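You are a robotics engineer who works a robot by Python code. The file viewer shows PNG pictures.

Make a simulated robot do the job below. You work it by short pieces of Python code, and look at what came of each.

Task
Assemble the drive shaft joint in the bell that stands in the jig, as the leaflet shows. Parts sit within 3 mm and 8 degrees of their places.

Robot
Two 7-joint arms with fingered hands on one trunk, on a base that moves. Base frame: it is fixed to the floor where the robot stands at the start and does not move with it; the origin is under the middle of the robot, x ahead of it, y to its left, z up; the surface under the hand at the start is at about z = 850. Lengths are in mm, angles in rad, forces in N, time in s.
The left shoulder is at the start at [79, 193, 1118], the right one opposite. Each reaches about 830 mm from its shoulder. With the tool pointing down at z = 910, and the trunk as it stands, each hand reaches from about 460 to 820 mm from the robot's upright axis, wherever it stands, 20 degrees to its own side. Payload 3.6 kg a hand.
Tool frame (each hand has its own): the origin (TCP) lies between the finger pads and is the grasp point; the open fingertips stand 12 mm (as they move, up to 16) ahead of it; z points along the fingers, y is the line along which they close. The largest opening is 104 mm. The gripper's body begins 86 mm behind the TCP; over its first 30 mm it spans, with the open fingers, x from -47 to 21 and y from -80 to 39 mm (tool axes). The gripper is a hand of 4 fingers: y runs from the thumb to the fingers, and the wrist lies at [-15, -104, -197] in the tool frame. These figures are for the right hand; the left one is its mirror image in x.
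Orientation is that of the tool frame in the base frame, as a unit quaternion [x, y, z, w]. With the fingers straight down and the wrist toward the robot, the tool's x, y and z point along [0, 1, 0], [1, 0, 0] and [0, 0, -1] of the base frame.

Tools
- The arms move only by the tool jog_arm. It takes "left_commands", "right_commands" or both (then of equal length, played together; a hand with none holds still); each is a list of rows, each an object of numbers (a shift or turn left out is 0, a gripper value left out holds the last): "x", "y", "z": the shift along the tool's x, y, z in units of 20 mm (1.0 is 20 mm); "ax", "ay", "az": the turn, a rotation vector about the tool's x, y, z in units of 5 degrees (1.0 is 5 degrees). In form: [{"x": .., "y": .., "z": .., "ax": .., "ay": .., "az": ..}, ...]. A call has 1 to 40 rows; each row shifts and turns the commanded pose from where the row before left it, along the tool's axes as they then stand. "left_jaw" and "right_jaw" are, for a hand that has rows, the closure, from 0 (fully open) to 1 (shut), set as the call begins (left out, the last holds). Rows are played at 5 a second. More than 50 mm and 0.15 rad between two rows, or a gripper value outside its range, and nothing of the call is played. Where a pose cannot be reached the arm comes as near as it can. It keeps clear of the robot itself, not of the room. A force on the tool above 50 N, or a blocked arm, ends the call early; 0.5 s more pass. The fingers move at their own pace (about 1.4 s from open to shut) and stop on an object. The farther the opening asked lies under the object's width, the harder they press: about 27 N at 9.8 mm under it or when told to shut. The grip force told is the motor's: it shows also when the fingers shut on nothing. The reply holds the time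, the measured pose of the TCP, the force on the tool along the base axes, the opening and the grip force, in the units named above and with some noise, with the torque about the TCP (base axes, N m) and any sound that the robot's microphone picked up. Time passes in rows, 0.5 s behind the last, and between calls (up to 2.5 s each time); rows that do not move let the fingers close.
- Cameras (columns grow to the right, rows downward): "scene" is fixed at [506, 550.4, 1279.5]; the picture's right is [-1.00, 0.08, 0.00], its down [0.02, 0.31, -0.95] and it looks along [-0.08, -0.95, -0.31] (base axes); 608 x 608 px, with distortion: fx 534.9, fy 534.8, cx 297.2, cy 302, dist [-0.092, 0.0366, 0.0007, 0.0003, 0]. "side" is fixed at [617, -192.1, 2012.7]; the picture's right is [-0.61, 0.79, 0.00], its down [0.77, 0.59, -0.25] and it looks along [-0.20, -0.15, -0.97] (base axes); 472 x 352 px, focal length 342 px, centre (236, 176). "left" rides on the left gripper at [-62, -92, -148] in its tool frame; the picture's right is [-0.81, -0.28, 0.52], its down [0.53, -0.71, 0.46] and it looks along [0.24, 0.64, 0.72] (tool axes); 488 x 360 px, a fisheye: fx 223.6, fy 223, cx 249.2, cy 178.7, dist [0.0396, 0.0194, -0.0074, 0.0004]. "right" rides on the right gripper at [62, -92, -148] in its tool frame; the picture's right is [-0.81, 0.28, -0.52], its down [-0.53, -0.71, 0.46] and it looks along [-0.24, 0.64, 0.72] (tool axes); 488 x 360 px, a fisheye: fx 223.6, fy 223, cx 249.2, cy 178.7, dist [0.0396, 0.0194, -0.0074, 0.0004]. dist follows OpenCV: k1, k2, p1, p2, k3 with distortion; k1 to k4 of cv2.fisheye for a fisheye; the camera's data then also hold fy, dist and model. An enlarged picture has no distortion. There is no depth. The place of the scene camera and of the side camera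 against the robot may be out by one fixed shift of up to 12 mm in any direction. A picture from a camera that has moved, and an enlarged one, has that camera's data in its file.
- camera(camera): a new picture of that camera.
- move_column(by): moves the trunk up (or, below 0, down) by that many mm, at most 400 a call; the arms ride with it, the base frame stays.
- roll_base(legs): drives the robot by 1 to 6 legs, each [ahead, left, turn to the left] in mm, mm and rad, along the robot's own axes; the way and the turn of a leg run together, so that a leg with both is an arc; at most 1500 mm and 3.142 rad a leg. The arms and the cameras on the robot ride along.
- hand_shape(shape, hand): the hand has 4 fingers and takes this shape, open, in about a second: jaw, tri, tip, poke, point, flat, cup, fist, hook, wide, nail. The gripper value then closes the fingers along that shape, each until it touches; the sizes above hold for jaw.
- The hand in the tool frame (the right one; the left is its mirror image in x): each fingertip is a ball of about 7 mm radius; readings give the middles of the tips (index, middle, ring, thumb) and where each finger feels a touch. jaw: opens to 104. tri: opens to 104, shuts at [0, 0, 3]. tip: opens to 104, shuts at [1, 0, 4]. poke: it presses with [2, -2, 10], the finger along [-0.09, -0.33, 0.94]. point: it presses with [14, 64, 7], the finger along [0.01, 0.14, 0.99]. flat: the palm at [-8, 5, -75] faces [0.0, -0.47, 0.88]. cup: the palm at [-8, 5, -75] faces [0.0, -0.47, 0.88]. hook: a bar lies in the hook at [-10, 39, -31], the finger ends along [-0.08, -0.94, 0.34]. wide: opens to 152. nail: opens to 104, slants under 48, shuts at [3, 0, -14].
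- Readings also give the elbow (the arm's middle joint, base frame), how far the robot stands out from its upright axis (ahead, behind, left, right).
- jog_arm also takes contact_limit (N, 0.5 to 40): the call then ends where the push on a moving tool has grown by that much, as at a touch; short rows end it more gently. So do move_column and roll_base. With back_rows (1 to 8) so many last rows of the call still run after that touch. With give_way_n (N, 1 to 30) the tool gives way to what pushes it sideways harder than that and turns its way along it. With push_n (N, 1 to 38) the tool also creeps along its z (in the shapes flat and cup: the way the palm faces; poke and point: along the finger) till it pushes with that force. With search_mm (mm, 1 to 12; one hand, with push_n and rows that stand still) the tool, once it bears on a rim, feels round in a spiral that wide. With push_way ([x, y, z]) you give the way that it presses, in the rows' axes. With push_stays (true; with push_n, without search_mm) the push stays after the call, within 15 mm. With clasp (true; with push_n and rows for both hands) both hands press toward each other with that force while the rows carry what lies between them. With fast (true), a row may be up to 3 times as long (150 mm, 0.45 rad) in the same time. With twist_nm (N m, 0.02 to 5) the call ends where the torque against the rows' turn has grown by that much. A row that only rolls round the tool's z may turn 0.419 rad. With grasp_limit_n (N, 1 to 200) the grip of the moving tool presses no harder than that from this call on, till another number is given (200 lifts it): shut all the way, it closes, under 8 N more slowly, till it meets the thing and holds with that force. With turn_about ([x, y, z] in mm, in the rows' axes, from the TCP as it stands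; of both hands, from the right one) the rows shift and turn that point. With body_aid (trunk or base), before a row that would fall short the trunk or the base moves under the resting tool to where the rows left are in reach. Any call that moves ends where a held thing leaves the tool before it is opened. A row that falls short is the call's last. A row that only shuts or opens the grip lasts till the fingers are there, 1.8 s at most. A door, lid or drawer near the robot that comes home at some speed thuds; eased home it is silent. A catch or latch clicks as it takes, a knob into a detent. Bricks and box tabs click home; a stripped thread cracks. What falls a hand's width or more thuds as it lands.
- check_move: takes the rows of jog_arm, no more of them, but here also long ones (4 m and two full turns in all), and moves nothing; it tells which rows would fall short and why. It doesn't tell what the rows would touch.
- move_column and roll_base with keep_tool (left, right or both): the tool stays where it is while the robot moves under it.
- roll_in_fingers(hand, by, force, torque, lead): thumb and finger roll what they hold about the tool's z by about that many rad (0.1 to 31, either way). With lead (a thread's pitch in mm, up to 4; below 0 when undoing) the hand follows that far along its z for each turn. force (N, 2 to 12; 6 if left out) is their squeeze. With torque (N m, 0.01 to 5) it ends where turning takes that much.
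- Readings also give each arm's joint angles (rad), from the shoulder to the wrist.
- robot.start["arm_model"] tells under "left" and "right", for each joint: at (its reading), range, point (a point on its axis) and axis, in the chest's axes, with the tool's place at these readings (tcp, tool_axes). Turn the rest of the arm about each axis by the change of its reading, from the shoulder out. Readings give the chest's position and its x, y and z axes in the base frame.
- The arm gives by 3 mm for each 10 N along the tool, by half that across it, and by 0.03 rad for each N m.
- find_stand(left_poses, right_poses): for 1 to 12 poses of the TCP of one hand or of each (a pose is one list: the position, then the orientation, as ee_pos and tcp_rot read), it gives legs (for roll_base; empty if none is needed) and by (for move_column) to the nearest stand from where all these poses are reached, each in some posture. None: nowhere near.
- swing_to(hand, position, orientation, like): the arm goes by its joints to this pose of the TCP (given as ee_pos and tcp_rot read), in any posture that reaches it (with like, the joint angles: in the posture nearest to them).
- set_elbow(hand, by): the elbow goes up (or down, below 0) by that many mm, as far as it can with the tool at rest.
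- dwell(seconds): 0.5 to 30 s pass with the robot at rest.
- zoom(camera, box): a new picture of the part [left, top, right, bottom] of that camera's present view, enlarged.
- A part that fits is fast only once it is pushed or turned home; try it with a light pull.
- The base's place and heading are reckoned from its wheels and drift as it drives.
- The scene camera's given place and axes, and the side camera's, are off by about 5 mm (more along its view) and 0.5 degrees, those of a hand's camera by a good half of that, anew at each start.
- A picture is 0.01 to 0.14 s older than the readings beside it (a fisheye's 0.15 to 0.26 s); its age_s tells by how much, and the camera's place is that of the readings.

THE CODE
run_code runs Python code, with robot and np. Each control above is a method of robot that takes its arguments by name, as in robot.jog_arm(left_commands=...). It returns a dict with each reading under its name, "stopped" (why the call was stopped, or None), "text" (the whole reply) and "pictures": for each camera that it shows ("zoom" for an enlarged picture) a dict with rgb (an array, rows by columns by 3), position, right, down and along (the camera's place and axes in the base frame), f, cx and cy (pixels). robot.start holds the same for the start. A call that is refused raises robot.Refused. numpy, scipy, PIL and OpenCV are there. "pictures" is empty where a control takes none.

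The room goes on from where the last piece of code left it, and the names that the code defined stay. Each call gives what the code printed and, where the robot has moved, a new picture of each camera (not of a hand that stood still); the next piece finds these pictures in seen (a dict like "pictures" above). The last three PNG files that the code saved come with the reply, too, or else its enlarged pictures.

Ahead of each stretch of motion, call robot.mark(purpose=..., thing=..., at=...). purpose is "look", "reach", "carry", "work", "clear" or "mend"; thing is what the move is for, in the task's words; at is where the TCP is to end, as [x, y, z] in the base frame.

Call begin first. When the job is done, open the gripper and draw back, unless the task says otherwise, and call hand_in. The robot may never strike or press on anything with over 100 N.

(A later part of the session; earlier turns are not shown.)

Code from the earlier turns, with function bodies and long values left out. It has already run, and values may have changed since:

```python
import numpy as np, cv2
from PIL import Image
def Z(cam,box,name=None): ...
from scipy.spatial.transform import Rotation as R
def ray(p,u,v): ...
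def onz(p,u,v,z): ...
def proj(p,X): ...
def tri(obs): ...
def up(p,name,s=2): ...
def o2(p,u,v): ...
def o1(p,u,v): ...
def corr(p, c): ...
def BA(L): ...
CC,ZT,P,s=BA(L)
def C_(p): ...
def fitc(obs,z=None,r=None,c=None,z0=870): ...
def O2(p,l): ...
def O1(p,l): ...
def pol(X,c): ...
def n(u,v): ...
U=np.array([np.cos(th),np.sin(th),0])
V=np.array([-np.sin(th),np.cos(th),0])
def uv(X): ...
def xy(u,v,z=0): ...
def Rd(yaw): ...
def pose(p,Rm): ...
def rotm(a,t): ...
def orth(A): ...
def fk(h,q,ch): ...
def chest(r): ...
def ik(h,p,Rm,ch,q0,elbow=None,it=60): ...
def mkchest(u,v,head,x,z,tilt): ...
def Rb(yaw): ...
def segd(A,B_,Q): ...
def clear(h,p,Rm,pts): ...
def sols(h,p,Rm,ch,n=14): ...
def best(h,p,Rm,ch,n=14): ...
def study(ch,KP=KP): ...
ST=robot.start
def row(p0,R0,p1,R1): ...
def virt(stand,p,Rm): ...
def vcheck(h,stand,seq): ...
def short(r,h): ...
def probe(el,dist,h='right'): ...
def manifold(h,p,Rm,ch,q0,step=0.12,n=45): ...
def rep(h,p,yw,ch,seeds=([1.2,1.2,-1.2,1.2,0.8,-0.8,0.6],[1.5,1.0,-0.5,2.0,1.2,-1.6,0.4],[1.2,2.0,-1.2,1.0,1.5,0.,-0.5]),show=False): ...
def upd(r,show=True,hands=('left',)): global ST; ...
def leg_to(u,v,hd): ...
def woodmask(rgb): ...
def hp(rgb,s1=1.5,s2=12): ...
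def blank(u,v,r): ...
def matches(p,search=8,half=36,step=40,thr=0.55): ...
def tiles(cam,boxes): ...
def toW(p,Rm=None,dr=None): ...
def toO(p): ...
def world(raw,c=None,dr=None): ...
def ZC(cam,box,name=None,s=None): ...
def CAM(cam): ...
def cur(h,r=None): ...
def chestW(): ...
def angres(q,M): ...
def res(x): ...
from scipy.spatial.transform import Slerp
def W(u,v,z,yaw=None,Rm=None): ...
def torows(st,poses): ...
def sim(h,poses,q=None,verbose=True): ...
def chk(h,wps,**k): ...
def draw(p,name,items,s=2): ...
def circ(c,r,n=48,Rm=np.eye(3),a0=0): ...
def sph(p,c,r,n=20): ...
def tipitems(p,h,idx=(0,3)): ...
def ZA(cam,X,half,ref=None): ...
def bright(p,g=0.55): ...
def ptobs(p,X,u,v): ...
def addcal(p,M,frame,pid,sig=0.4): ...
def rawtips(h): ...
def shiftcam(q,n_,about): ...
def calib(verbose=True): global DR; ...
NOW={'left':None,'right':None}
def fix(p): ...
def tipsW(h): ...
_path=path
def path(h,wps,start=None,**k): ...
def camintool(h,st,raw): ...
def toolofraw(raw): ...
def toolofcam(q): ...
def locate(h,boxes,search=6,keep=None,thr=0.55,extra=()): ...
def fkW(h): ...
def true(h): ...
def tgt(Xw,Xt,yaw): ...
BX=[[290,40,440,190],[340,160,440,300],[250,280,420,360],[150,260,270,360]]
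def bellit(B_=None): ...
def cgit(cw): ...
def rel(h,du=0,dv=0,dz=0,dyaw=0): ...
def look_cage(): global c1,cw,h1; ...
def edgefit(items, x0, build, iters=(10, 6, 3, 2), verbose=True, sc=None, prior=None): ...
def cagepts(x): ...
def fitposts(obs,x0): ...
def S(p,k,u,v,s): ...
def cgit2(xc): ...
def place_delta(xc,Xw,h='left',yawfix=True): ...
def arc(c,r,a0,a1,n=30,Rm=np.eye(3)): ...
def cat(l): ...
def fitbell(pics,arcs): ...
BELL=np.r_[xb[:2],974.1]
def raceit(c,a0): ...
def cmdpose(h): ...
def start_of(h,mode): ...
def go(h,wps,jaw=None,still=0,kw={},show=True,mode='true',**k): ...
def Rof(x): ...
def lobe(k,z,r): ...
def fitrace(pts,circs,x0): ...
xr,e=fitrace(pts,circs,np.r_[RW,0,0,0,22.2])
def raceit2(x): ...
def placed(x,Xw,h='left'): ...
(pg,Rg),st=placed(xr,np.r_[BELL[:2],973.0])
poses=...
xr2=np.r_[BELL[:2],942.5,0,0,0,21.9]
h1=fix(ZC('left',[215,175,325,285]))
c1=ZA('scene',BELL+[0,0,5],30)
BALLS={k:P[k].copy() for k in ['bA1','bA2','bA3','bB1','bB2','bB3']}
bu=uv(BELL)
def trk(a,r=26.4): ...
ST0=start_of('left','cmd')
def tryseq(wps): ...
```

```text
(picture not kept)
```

```python
def toball(b,py,z=886,jaw=None,still=2):
    x=uv(BALLS[b]); p_,R_=start_of('left','cmd'); pu=uv(p_); y0=np.degrees(np.arctan2(R_[:,1]@V,R_[:,1]@U))
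    wp=[(p_+[0,0,22],R_),W(pu[0]+(x[0]-pu[0])*0.3,pu[1]+(x[1]-pu[1])*0.3,1012,y0+(py-y0)*0.35),W(x[0],x[1]-12,z+38,py),W(x[0],x[1],z,py)]
    sim('left',_path('left',wp,start=(p_,R_))[1])
    robot.mark(purpose='reach',thing='ball',at=[float(a) for a in toO(BALLS[b]+[0,0,6])])
    go('left',wp,mode='cmd',still=still,jaw=jaw,vmax=40,wmax=7)
toball('bA3',-45)
BXB=[[290,40,440,190],[320,160,440,300],[250,270,420,360],[130,260,270,360]]
locate('left',BXB,keep='left9')
def ballit(p,X): return [(sph(p,X,8.7,24),(0,255,0))]
h1=fix(ZC('left',[215,165,305,265])); draw(bright(h1),'a.png',ballit(h1,BALLS['bA3'])+tipitems(h1,'left'),1.6)
c1=ZA('scene',BALLS['bA3']+[0,0,10],35); draw(c1,'b.png',ballit(c1,BALLS['bA3'])+tipitems(c1,'left'),1.3)
s1=ZA('side',BELL,15); draw(s1,'c.png',raceit2(np.r_[BELL[:2],944,0,0,0,21.9]))
```

```text
sim err 0.0 min leaflet clearance 157 lowest elbow 1145.0 end elbow [ 169.    7. 1145.] [ 1.71  1.89 -1.47  1.24  2.46 -1.32 -1.63]
stopped: None t 48.9
left uv [434.37 121.61 886.66] yaw -45.0 tilt [0.23 0.04] F [0.2, 0.3, 0.6] T [-0.01, 0.0, 0.02] gap 32.6 grip 0.0 elbow [ 161.   13. 1149.] q [ 1.7   1.89 -1.47  1.24  2.47 -1.31 -1.64]
  tips [[-0.2, 23.6, 3.8], [7.5, -4.0, -48.0], [25.0, -6.3, -56.8], [0.0, -24.8, 3.6]]
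  extra {'left_mean force': [-0.31, 0.31, 0.02], 'right_mean force': [-0.33, -0.06, 0.57], "left joints allow a turn about the tool's z of": [1.047, -1.92]}
locate [79, 74] shift uv [-1.23  0.53  0.87] rot [-0.11  0.17  0.05] rms [0.14, 0.18] true tcp [431.33 122.55 887.52] fk [434.17 121.13 885.62]
at 49 s; pictures: scene, left, side, a.png, b.png, c.png
```

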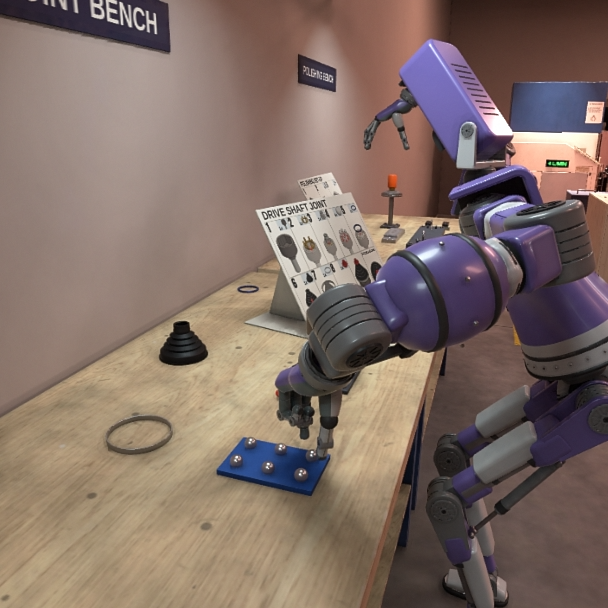

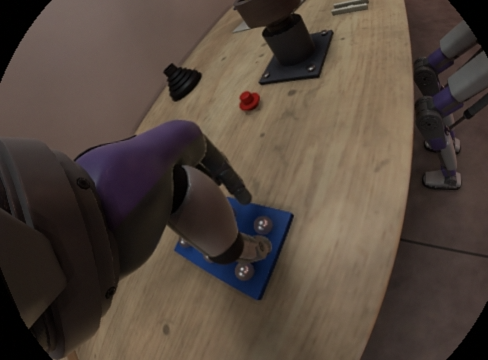

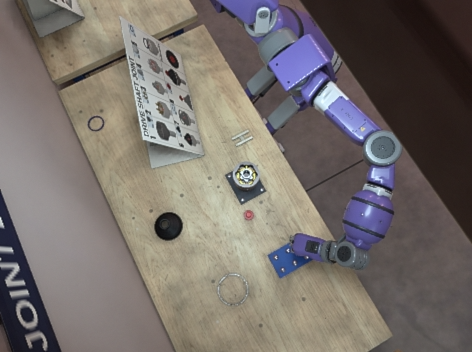

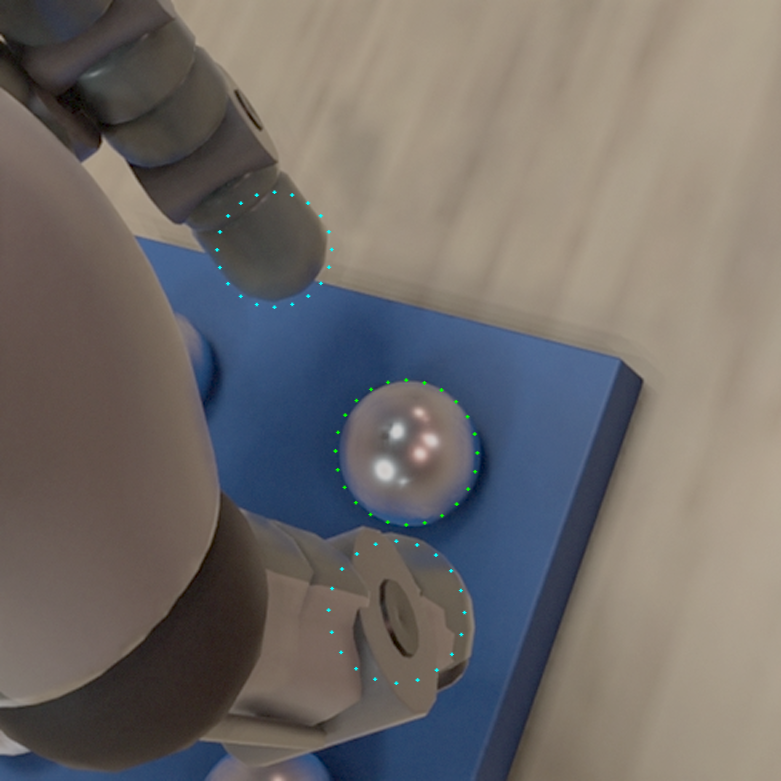

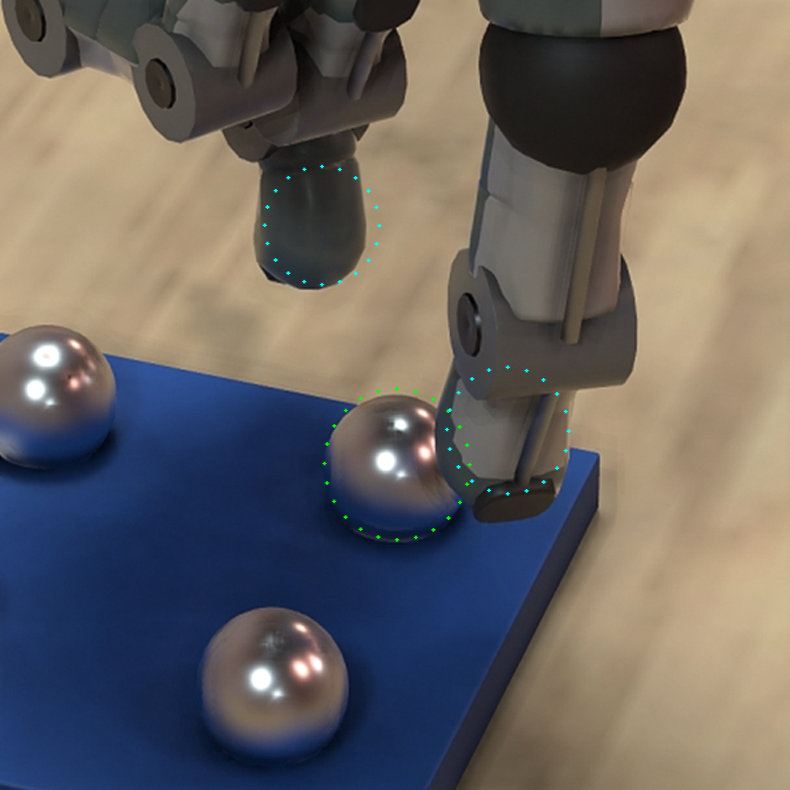

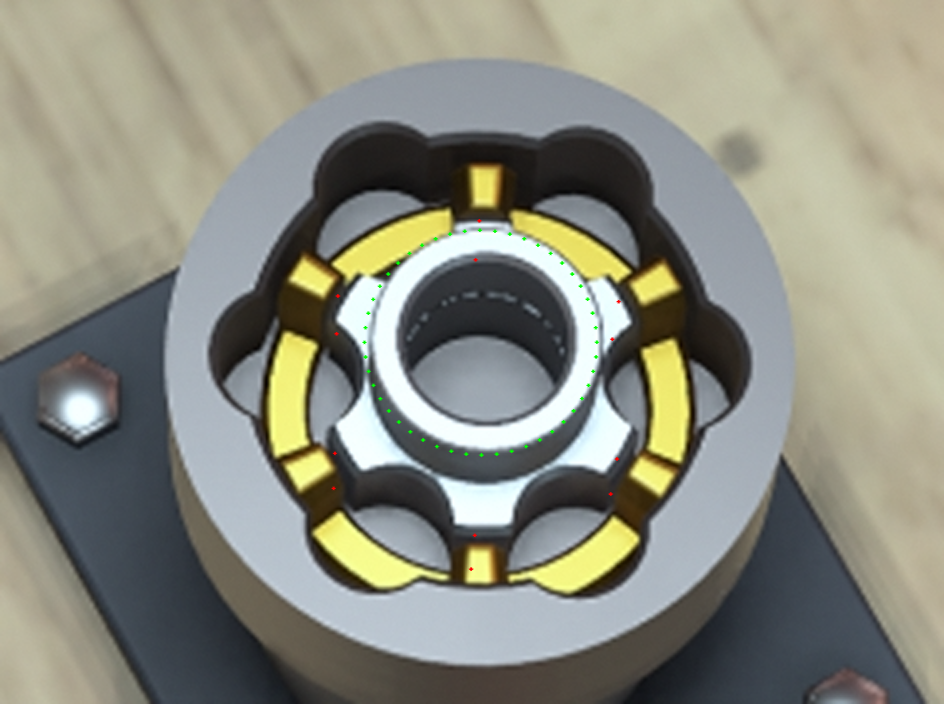

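```python
TOFF=np.array([0.3,0.4,0.7])
def true(h):
    if NOW[h] is None or NOW[h][0]!=ST['time_s']: return cur(h)
    p,Rm=NOW[h][3]; return (p+Rm@TOFF if h=='left' else p),Rm
print(uv(true('left')[0]),uv(cmdpose('left')[0]))
def grabball(b,py,z=869.2):
    x=uv(BALLS[b])
    go('left',[W(x[0],x[1],z+8,py),W(x[0],x[1],z,py)],vmax=6,ease=False,still=1,kw=dict(contact_limit=2.5),show=False); print(ST['stopped'],ST['left_ft_force'])
    upd(robot.jog_arm(left_commands=[dict(x=0)]*4,left_jaw=1.0,grasp_limit_n=5))
grabball('bA3',-45)
locate('left',BXB+[[270,20,390,140]])
h1=fix(ZC('left',[215,175,295,255])); draw(bright(h1),'a.png',ballit(h1,BALLS['bA3'])+tipitems(h1,'left'),1.6)
c1=ZA('scene',BALLS['bA3']+[0,0,6],28); draw(c1,'b.png',ballit(c1,BALLS['bA3'])+tipitems(c1,'left'),1.3)
```

```text
[431.83 122.48 886.82] [433.13 121.51 886.36]
None [0.6, 0.5, 0.6]
stopped: None t 52.0
left uv [436.33 120.05 867.96] yaw -45.0 tilt [0.23 0.04] F [0.8, -2.2, 2.3] T [-0.01, -0.03, 0.03] gap 10.5 grip 5.0 elbow [ 166.   14. 1144.] q [ 1.7   1.88 -1.52  1.24  2.49 -1.27 -1.67]
  tips [[-1.4, 10.7, 4.6], [7.8, -3.3, -54.9], [25.9, -6.0, -63.1], [0.3, -15.1, 3.3]]
  extra {'left_mean force': [0.45, -1.3, 1.27], 'left_touch': [[0.3, 7.2, 4.9], None, None, [0.1, -9.8, 5.2]], 'right_mean force': [0.07, -0.01, 0.1], "left joints allow a turn about the tool's z of": [1.745, -1.92]}
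locate [64, 47, 62] shift uv [-1.    0.22  0.67] rot [-0.1   0.07  0.04] rms [0.13, 0.14, 0.11] true tcp [432.97 119.95 869.59] fk [434.75 118.68 868.15]
at 52 s; pictures: scene, left, side, a.png, b.png
```

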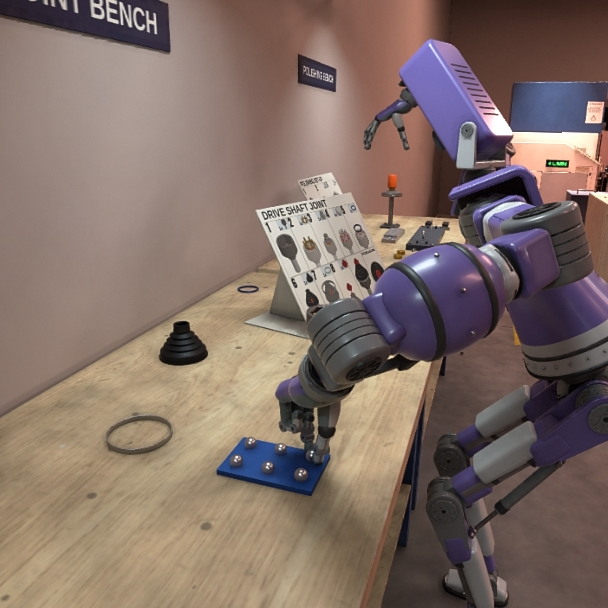

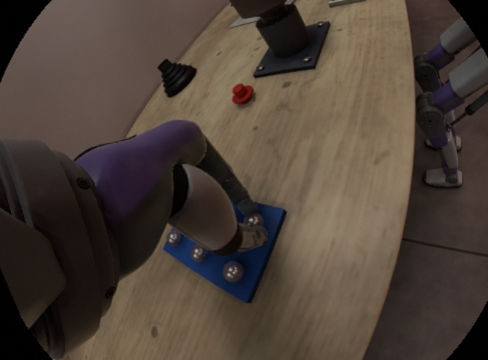

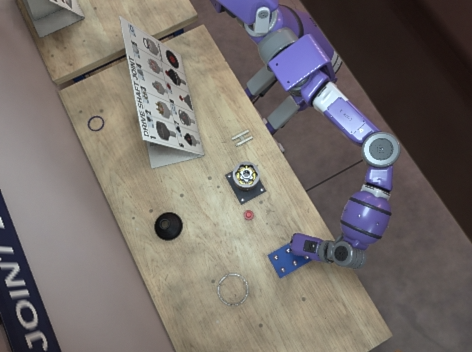

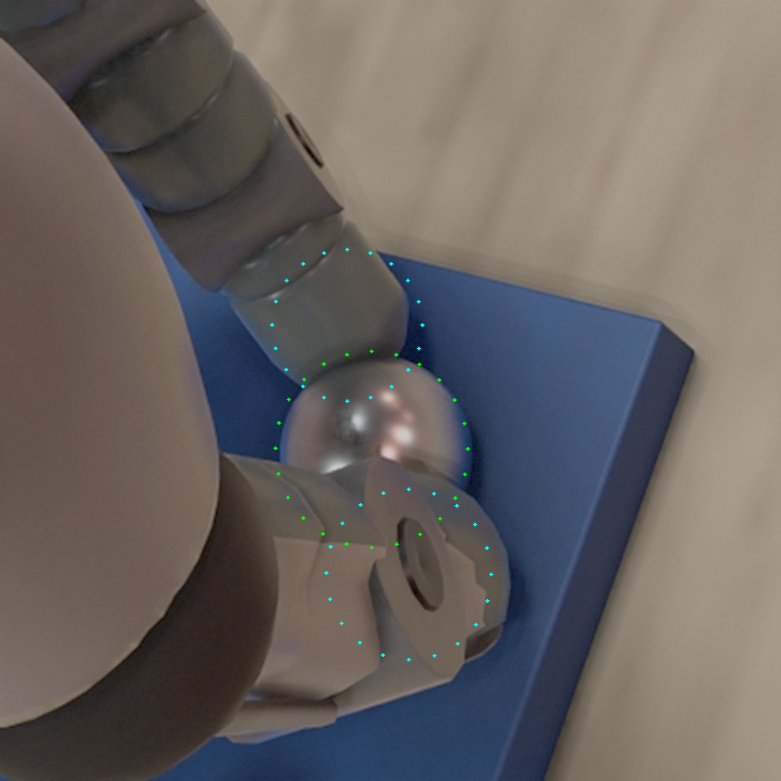

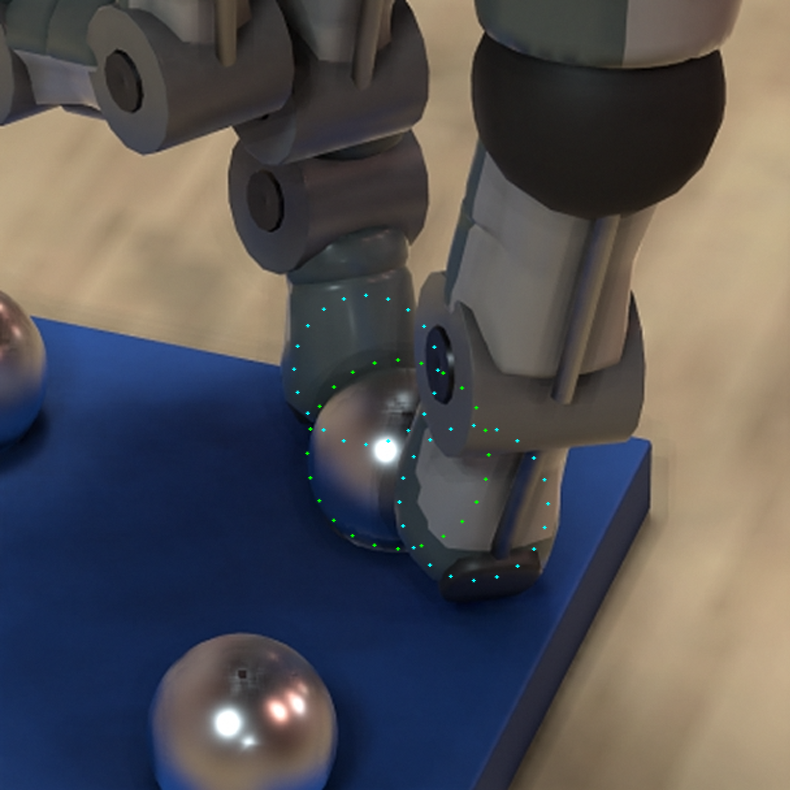

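```python
BALL_T=np.array([0,-0.7,6.0])
def trkW(a,z,r=26.4): return xy(*trk(a,r),z)
def carryball(b,py,a,yw,zb=988,still=3,off=np.zeros(3)):
    x=uv(BALLS[b]); t=trk(a); tg=tgt(trkW(a,zb)+off,BALL_T,yw)
    wp=[W(x[0],x[1]-2,900,py),W(x[0]+(t[0]-x[0])*.3,x[1]+(t[1]-x[1])*.3,985,py+(yw-py)*.35),(tg[0]+xy(0,10,22),Rb(yw+(py-yw)*0.04)),tg]
    sim('left',_path('left',wp,start=cur('left'))[1])
    robot.mark(purpose='carry',thing='ball',at=[float(c) for c in toO(trkW(a,987))])
    go('left',wp,mode='cmd',still=still,vmax=38,wmax=6.5)
carryball('bA3',-45,210,-60)
locate('left',BX)
def lookball(a,z=988):
    global h1,c1
    X=trkW(a,z)
    h1=fix(ZC('left',[205,170,305,270])); draw(bright(h1),'a.png',ballit(h1,X)+bellit(),1.6)
    c1=ZA('scene',BELL+[0,0,8],30); draw(bright(c1,.7),'b.png',ballit(c1,X),1.3)
lookball(210); pT,RT=true('left'); print('ball by tool',uv(pT+RT@BALL_T),'track',trk(210))
```

```text
sim err 0.1 min leaflet clearance 154 lowest elbow 1147.0 end elbow [ 142.   -7. 1182.] [ 1.63  2.01 -0.95  2.24  2.31 -1.12 -0.86]
stopped: stopped in row 5 (left hand): the held thing left the tool; the commanded pose is now the measured one t 53.3
left uv [435.35  96.4  946.96] yaw -47.4 tilt [0.21 0.15] F [0.1, 1.4, -0.7] T [0.02, -0.01, 0.0] gap 0.1 grip 0.1 elbow [ 143.    2. 1165.] q [ 1.68  1.97 -1.27  1.39  2.4  -1.4  -1.48]
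  tips [[-1.4, 4.8, 4.1], [8.3, -4.4, -46.9], [25.0, -7.1, -55.2], [0.2, -10.2, 2.4]]
  extra {"left joints allow a turn about the tool's z of": [0.873, -1.396], 'stopped in row 5 (left hand)': 'the held thing left the tool; the commanded pose is now the measured one'}
locate [125, 2, 3, 102] shift uv [-1.28 -0.42  1.29] rot [-0.02  0.1   0.06] rms [0.33, 0.44, 0.16, 0.17] true tcp [433.5   94.06 948.58] fk [435.38  94.82 947.92]
ball by tool [433.03  94.61 942.58] track (np.float64(464.47261392766455), np.float64(-159.97860096102914))
at 59 s; pictures: scene, left, side, a.png, b.png
```

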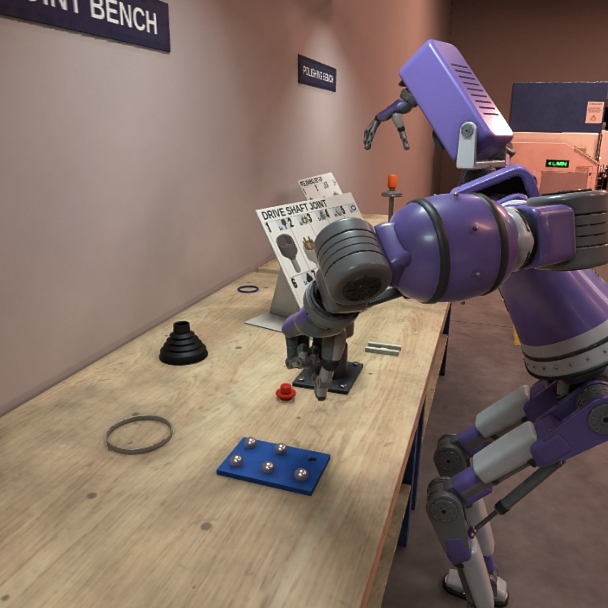

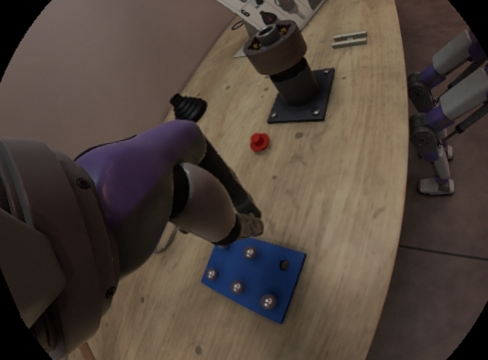

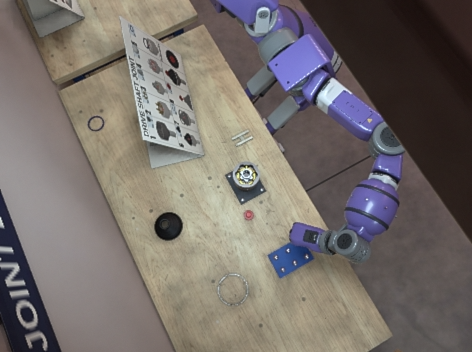

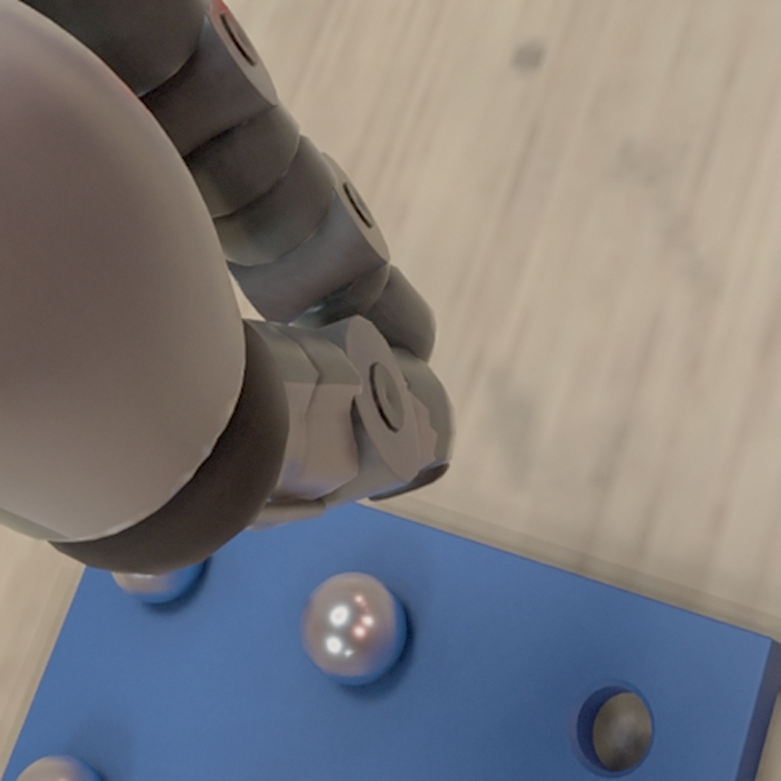

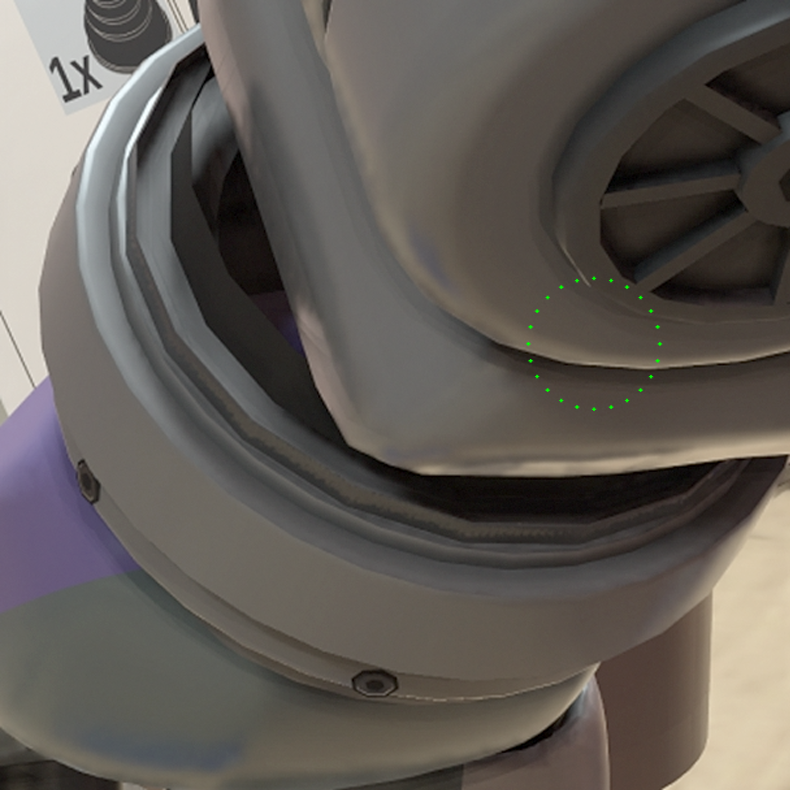

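```python
print(ST['text'])
a=CAM('side'); b=CAM('scene'); c=CAM('left'); d=CAM('right')
up(a,'a.png',3); up(bright(c,.7),'b.png',3); up(b,'c.png',2)
```

```text
time_s: 53.3
left_ee_pos: [434.0, -76.7, 948.5]
left_tcp_rot: [0.985, 0.171, 0.002, -0.001]
left_ft_force: [0.1, 1.4, -0.7]
left_torque: [0.02, -0.01, 0.0]
left_finger_gap: 0.1
left_grasp_force: 0.1
left_shape: tip
left_fingertips: [[-1.4, 4.8, 4.1], [8.3, -4.4, -46.9], [25.0, -7.1, -55.2], [0.2, -10.2, 2.4]]
left_joint angles: [1.681, 1.972, -1.274, 1.388, 2.402, -1.398, -1.485]
left_elbow: [132.2, -55.5, 1165.0]
right_ee_pos: [131.8, -1075.8, 1235.8]
right_tcp_rot: [0.832, 0.554, 0.0, 0.001]
right_ft_force: [-0.1, -0.1, 0.2]
right_torque: [-0.04, 0.0, 0.0]
right_finger_gap: 103.4
right_grasp_force: 0.1
right_shape: jaw
right_fingertips: [[6.4, 57.6, 2.8], [-11.4, 59.2, 3.8], [-28.4, 58.8, -0.4], [0.0, -58.9, 2.3]]
right_joint angles: [0.756, 1.874, 0.579, 1.562, 1.845, -1.686, 0.157]
right_elbow: [-165.8, -988.5, 1228.3]
left joints allow a turn about the tool's z of: [0.873, -1.396]
trunk travel left (down, up): [-348.0, 188.0]
robot x, y, heading: [-53.6, -512.1, -0.391]
stands out: [466.0, 274.0, 732.0, 555.0]
chest position: [4.7, -530.1, 1127.2]
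chest axes: [[0.7843, -0.3291, -0.526], [0.3862, 0.9224, -0.0013], [0.4856, -0.2021, 0.8505]]
stopped in row 5 (left hand): the held thing left the tool; the commanded pose is now the measured one
at 59 s; pictures: a.png, b.png, c.png
```

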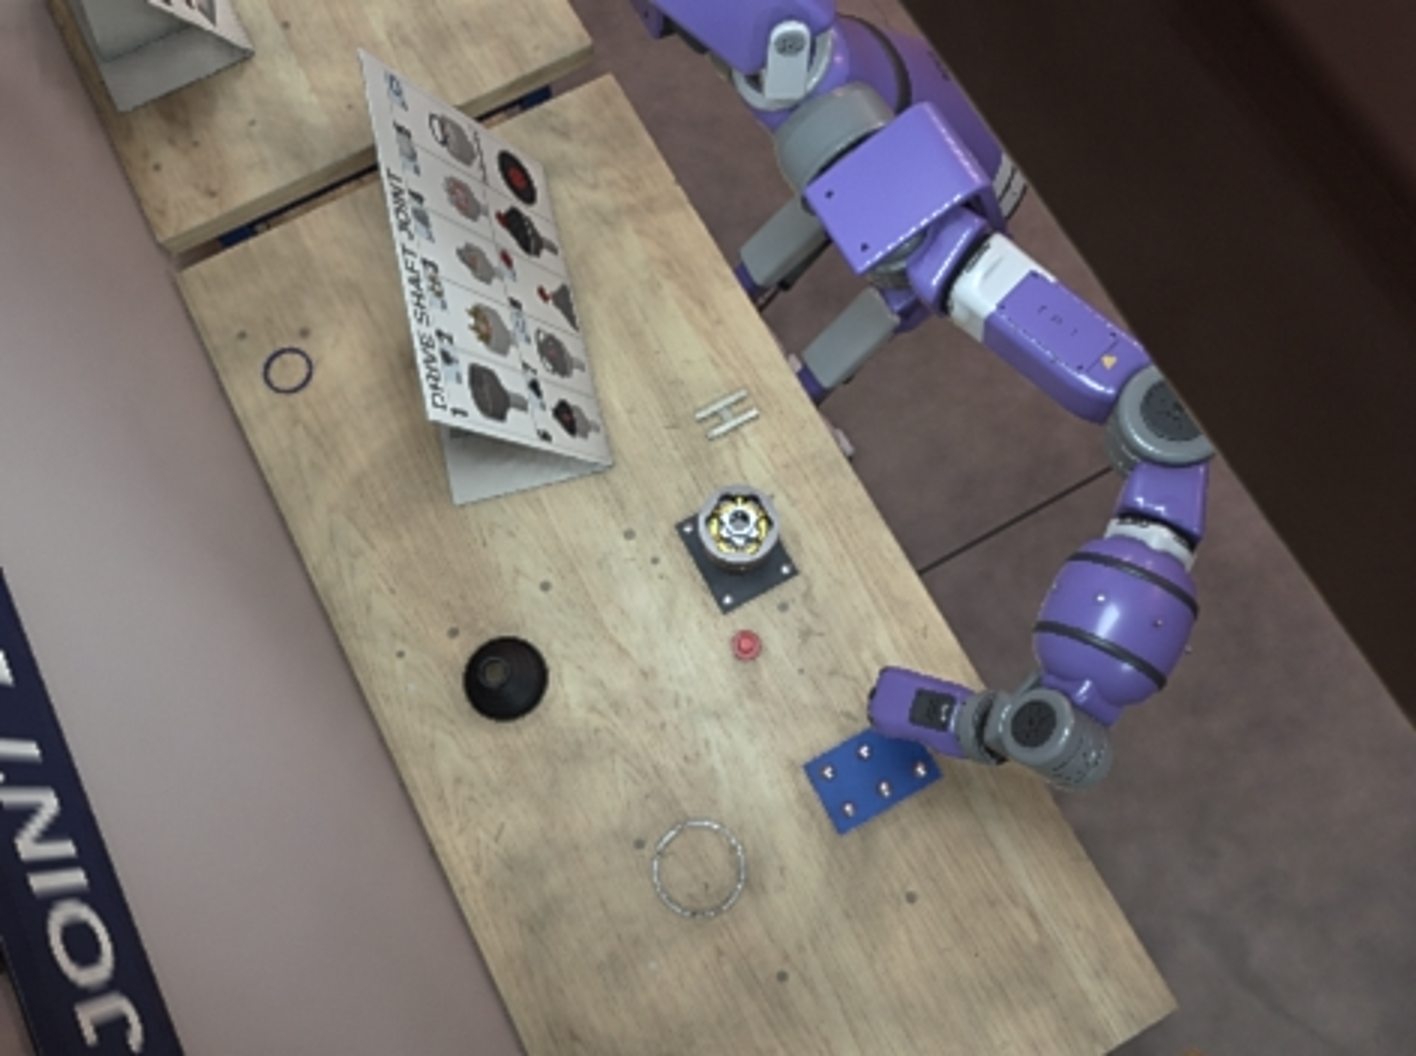

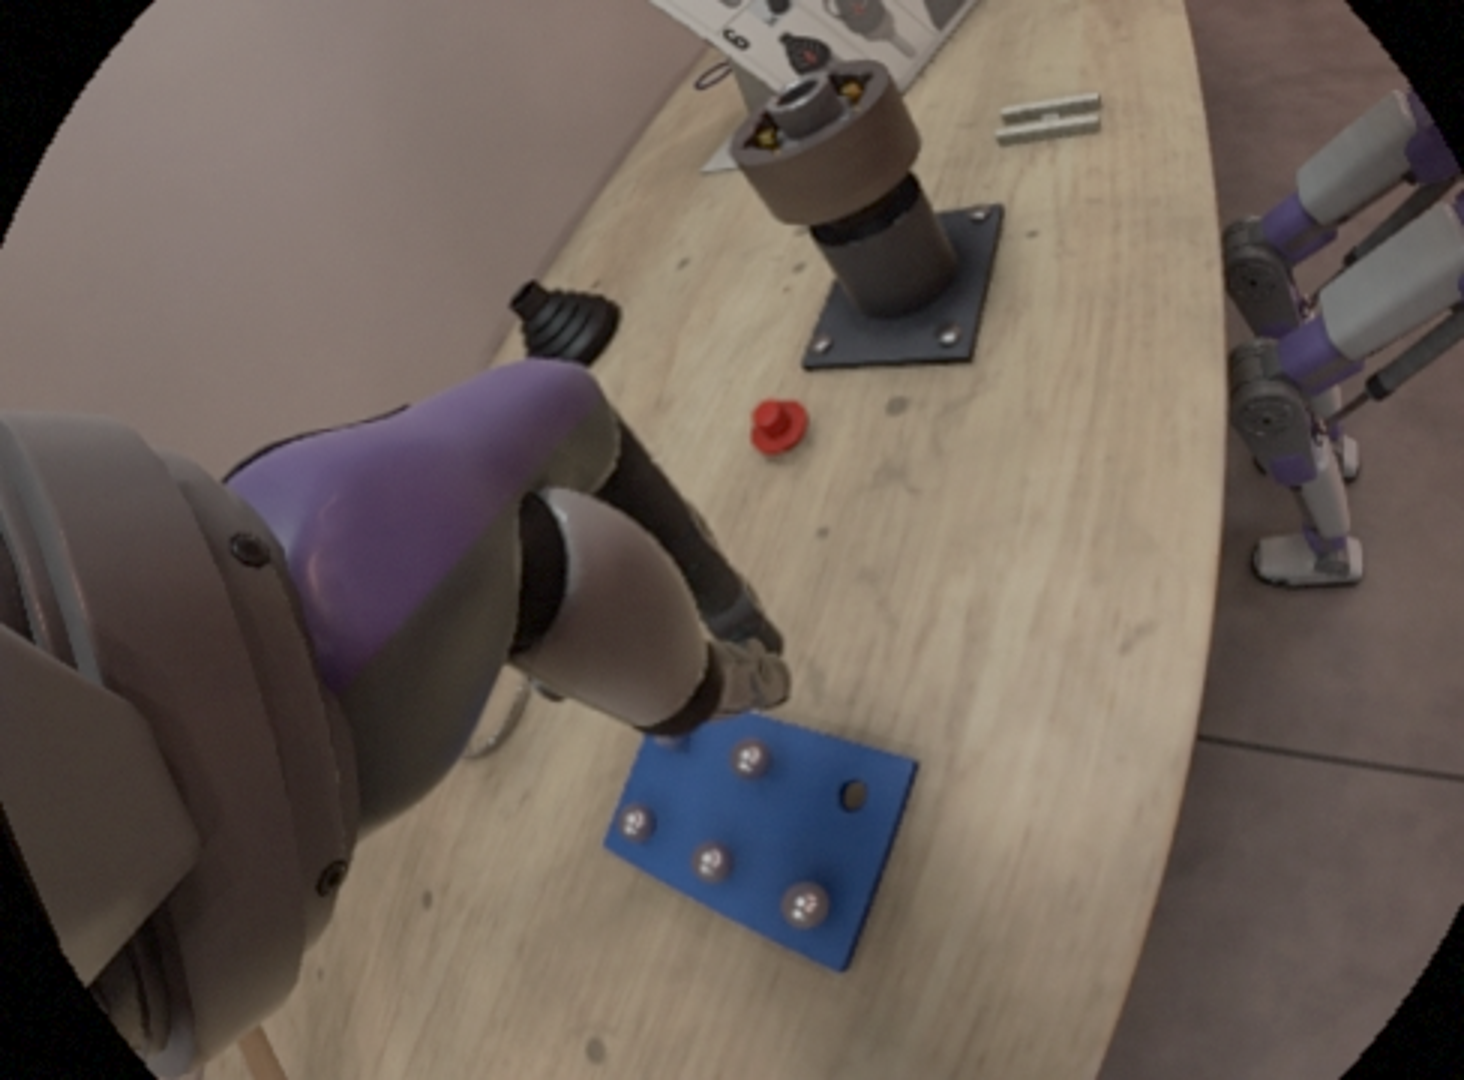

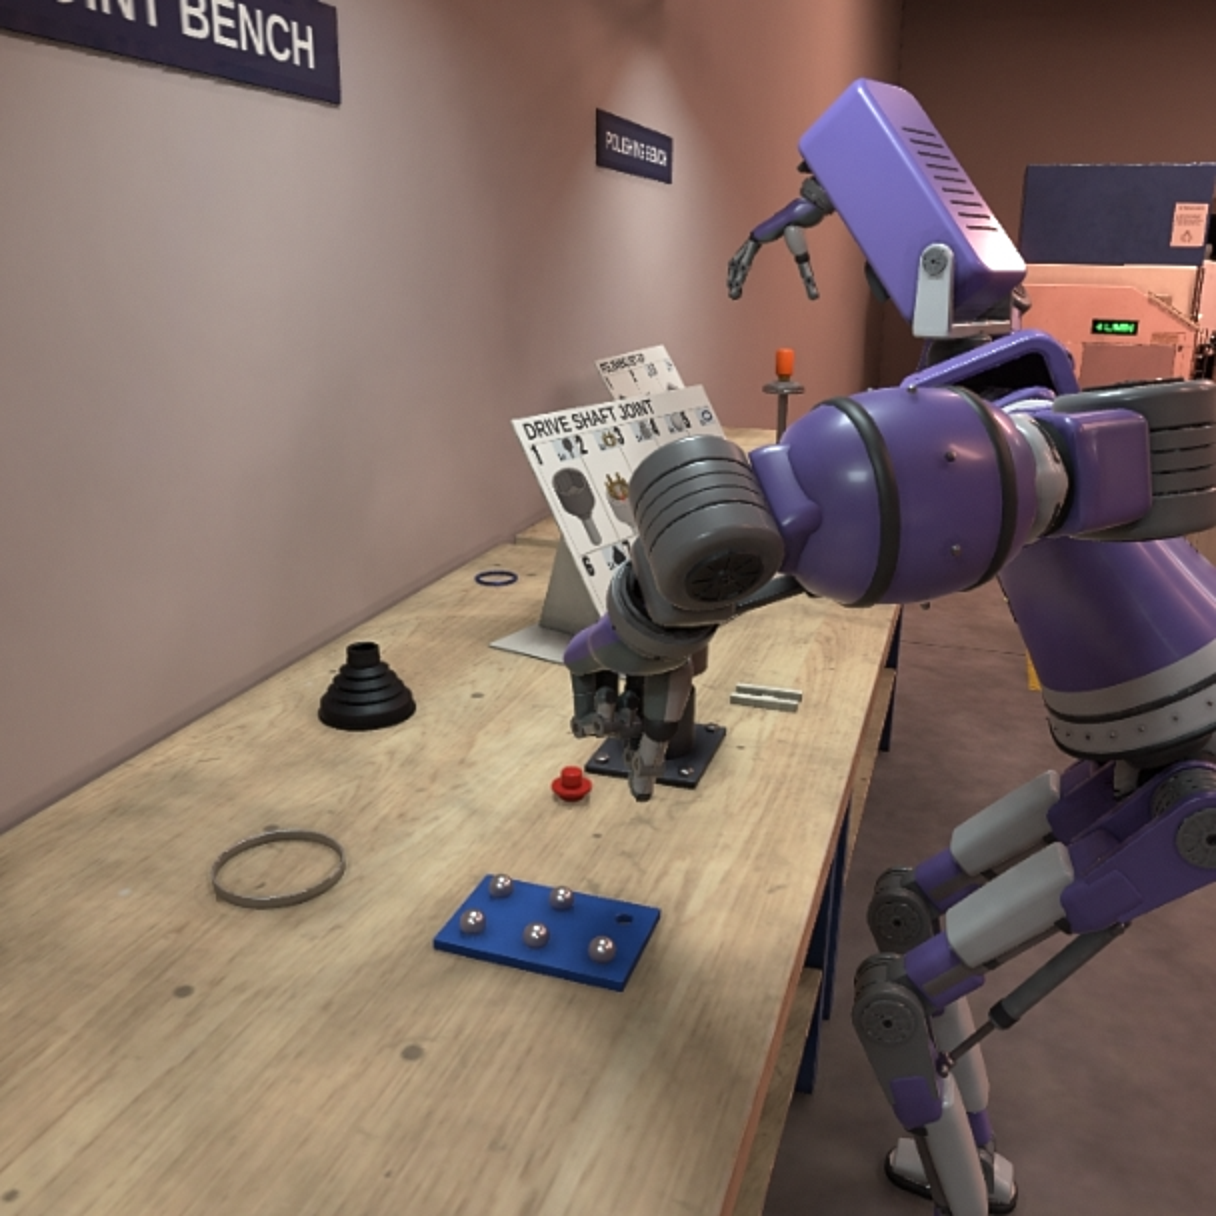

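```python
import os
fs=sorted(os.listdir('.'),key=lambda f:os.path.getmtime(f)); print(len(fs),fs[-30:])
print(type(seen),{k:v.get('age_s') for k,v in seen.items()})
```

```text
10 ['now.json', 'printed.txt', 'pics', 'a.png', 'b.png', 'c.png', '.new', '.shown', '.mark', '.link']
<class 'dict'> {'scene': 0.083, 'right': 0.197, 'left': 0.198, 'side': 0.098}
at 59 s; pictures: none, as the robot has not moved
```

```python
fs=sorted(os.listdir('pics')); print(len(fs),fs[-34:])
```

```text
742 ['433_scene.json', '433_scene.png', '433_side.json', '433_side.png', '439_zoom.json', '439_zoom.png', '440_zoom.json', '440_zoom.png', '441_zoom.json', '441_zoom.png', '442_zoom.json', '442_zoom.png', '443_zoom.json', '443_zoom.png', '444_scene.json', '444_scene.png', '445_zoom.json', '445_zoom.png', '446_left.json', '446_left.png', '446_right.json', '446_right.png', '446_scene.json', '446_scene.png', '446_side.json', '446_side.png', '447_side.json', '447_side.png', '448_scene.json', '448_scene.png', '449_left.json', '449_left.png', '450_right.json', '450_right.png']
at 59 s; pictures: none, as the robot has not moved
```

```python
print(open('pics/433_scene.json').read()[:400])
ld=lambda f:np.array(Image.open('pics/'+f).convert('RGB'))
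A=np.hstack([ld('433_scene.png')[300:608,100:500],ld('444_scene.png')[300:608,100:500]]); Image.fromarray(A).resize((1600,616),Image.BICUBIC).save('a.png')
Image.fromarray(ld('433_side.png')[130:352,170:472]).resize((1208,888),Image.BICUBIC).save('b.png')
Image.fromarray(ld('433_left.png')).resize((1220,900),Image.BICUBIC).save('c.png')
```

```text
{"position": [506.0, 550.4, 1279.5], "right": [-0.9969, 0.0792, 0.0], "down": [0.0244, 0.3065, -0.9516], "along": [-0.0754, -0.9486, -0.3074], "f": 534.9, "cx": 297.2, "cy": 302.0, "fy": 534.8, "dist": [-0.092, 0.0366, 0.0007, 0.0003, 0], "model": "radial", "age_s": 0.113}
at 59 s; pictures: a.png, b.png, c.png
```

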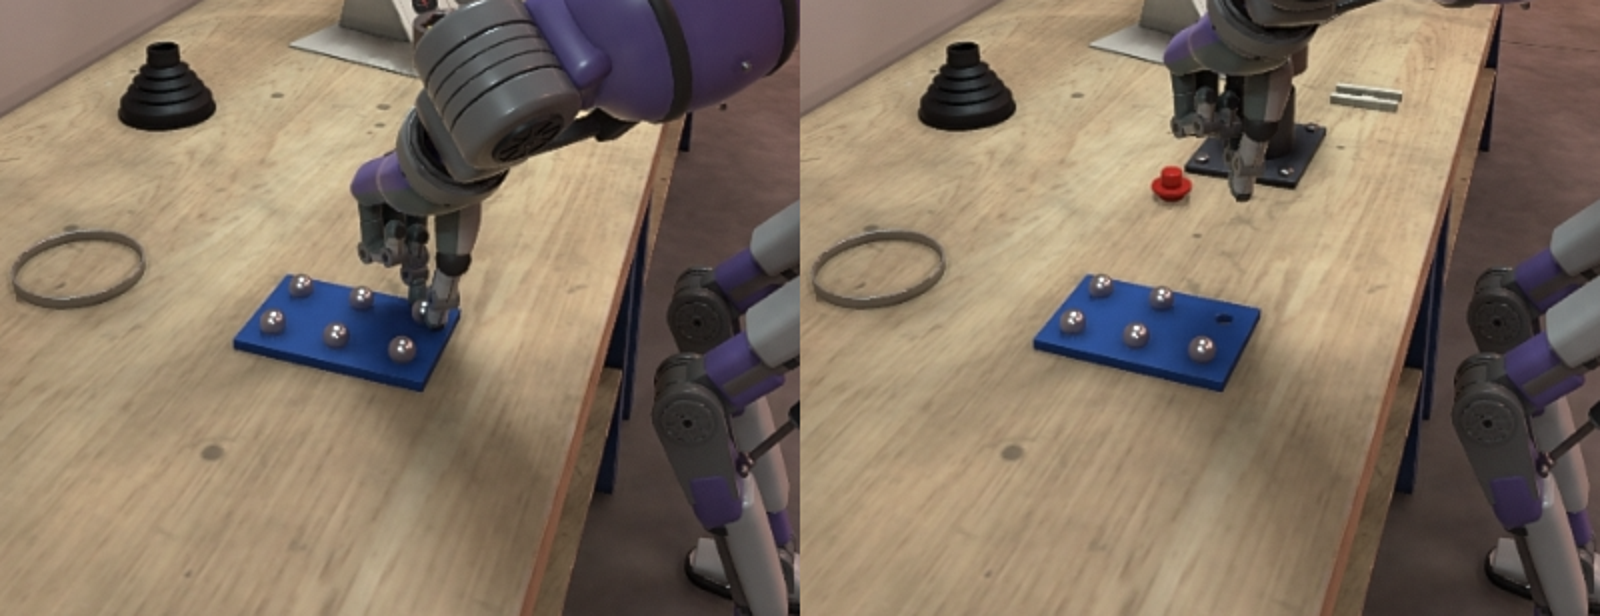

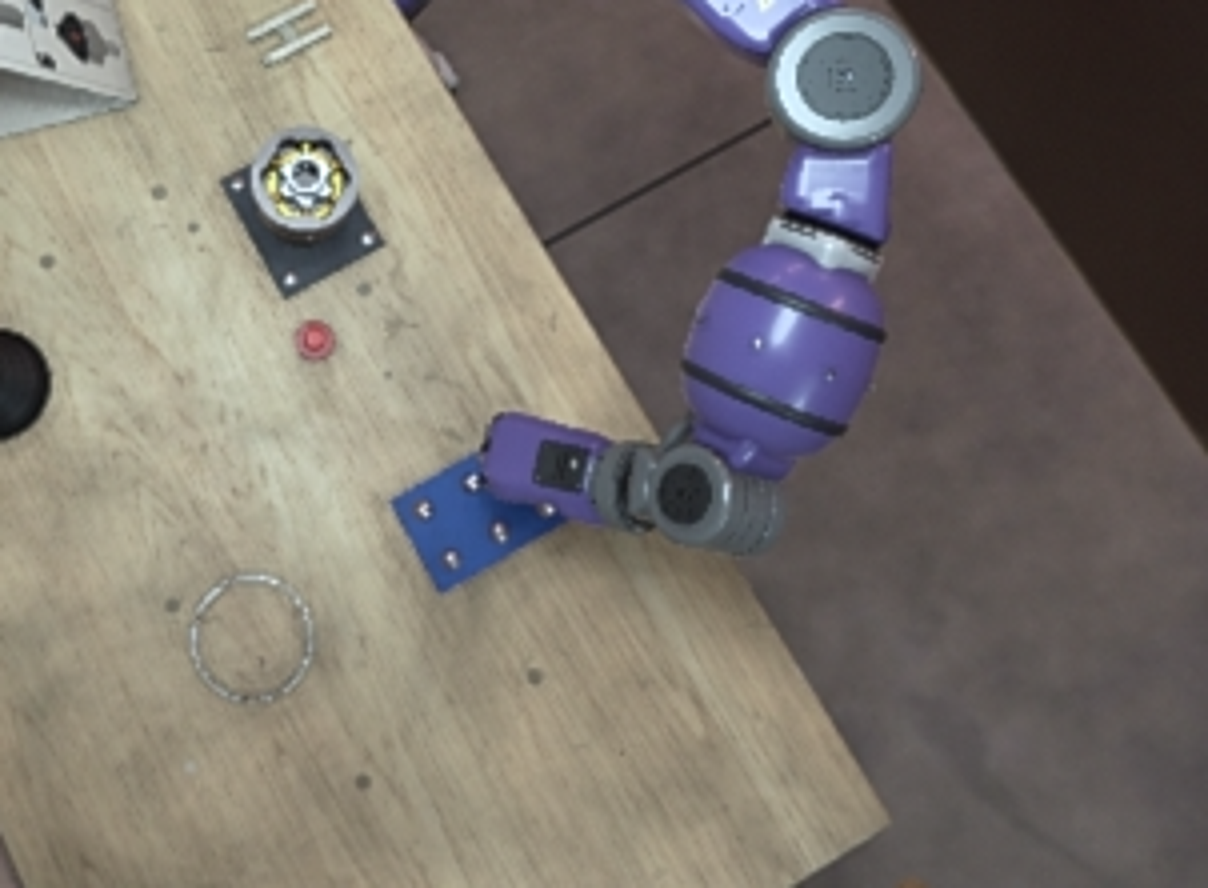

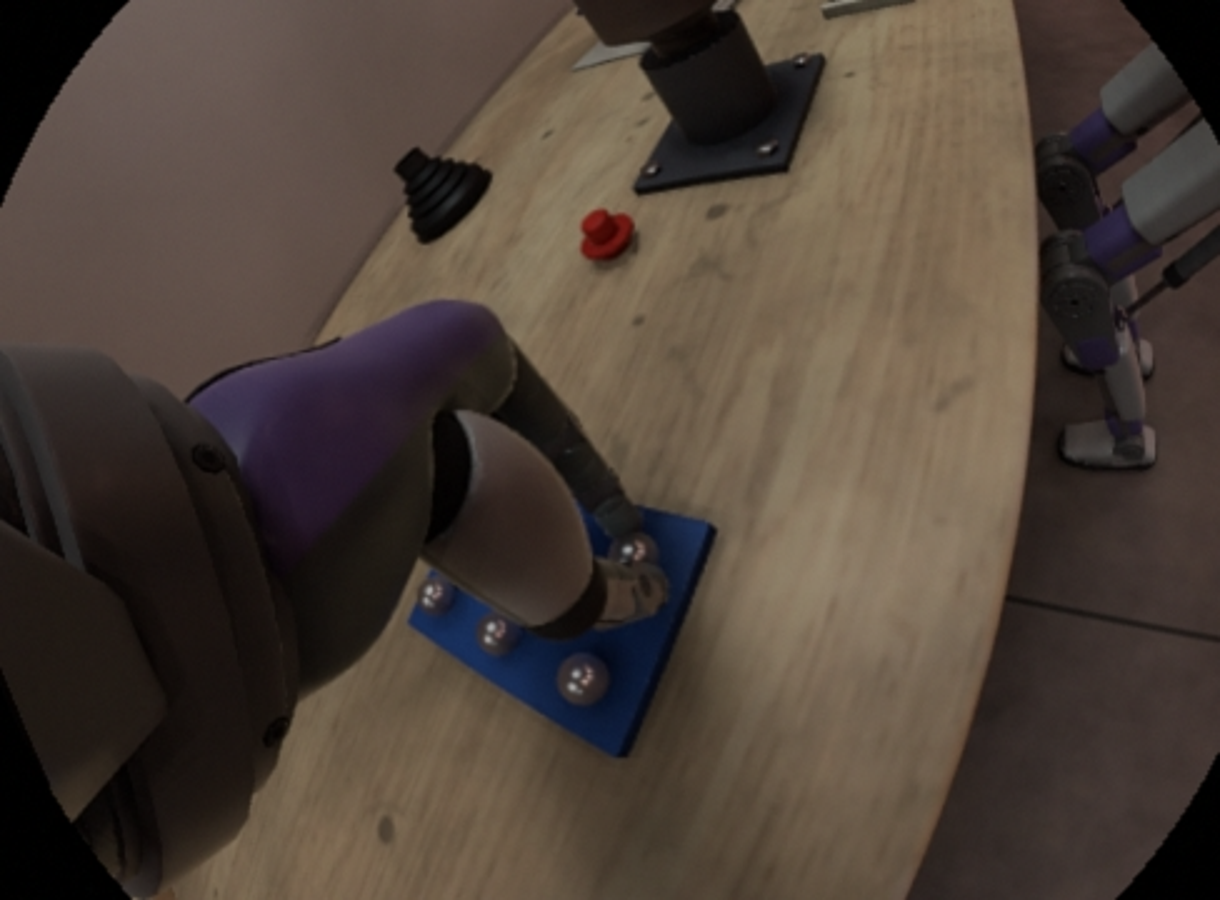

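```python
A=np.vstack([np.hstack([ld('439_zoom.png'),ld('440_zoom.png')]),np.hstack([ld('441_zoom.png'),ld('442_zoom.png')])]); Image.fromarray((255*(A/255.)**.7).astype(np.uint8)).save('a.png')
def mosaic(cam,boxes,cols,name,g=0.7):
    ims=[bright(ZC(cam,b),g)['rgb'] for b in boxes]
    while len(ims)%cols: ims.append(np.zeros_like(ims[0]))
    Image.fromarray(np.vstack([np.hstack(ims[i:i+cols]) for i in range(0,len(ims),cols)])).save(name)
mosaic('side',[[190,0,330,104],[260,90,400,194],[300,170,440,274],[332,248,472,352]],2,'b.png')
mosaic('left',[[388,0,488,100],[388,90,488,190],[388,170,488,270],[350,250,460,360]],2,'c.png')
```

```text
at 59 s; pictures: a.png, b.png, c.png
```

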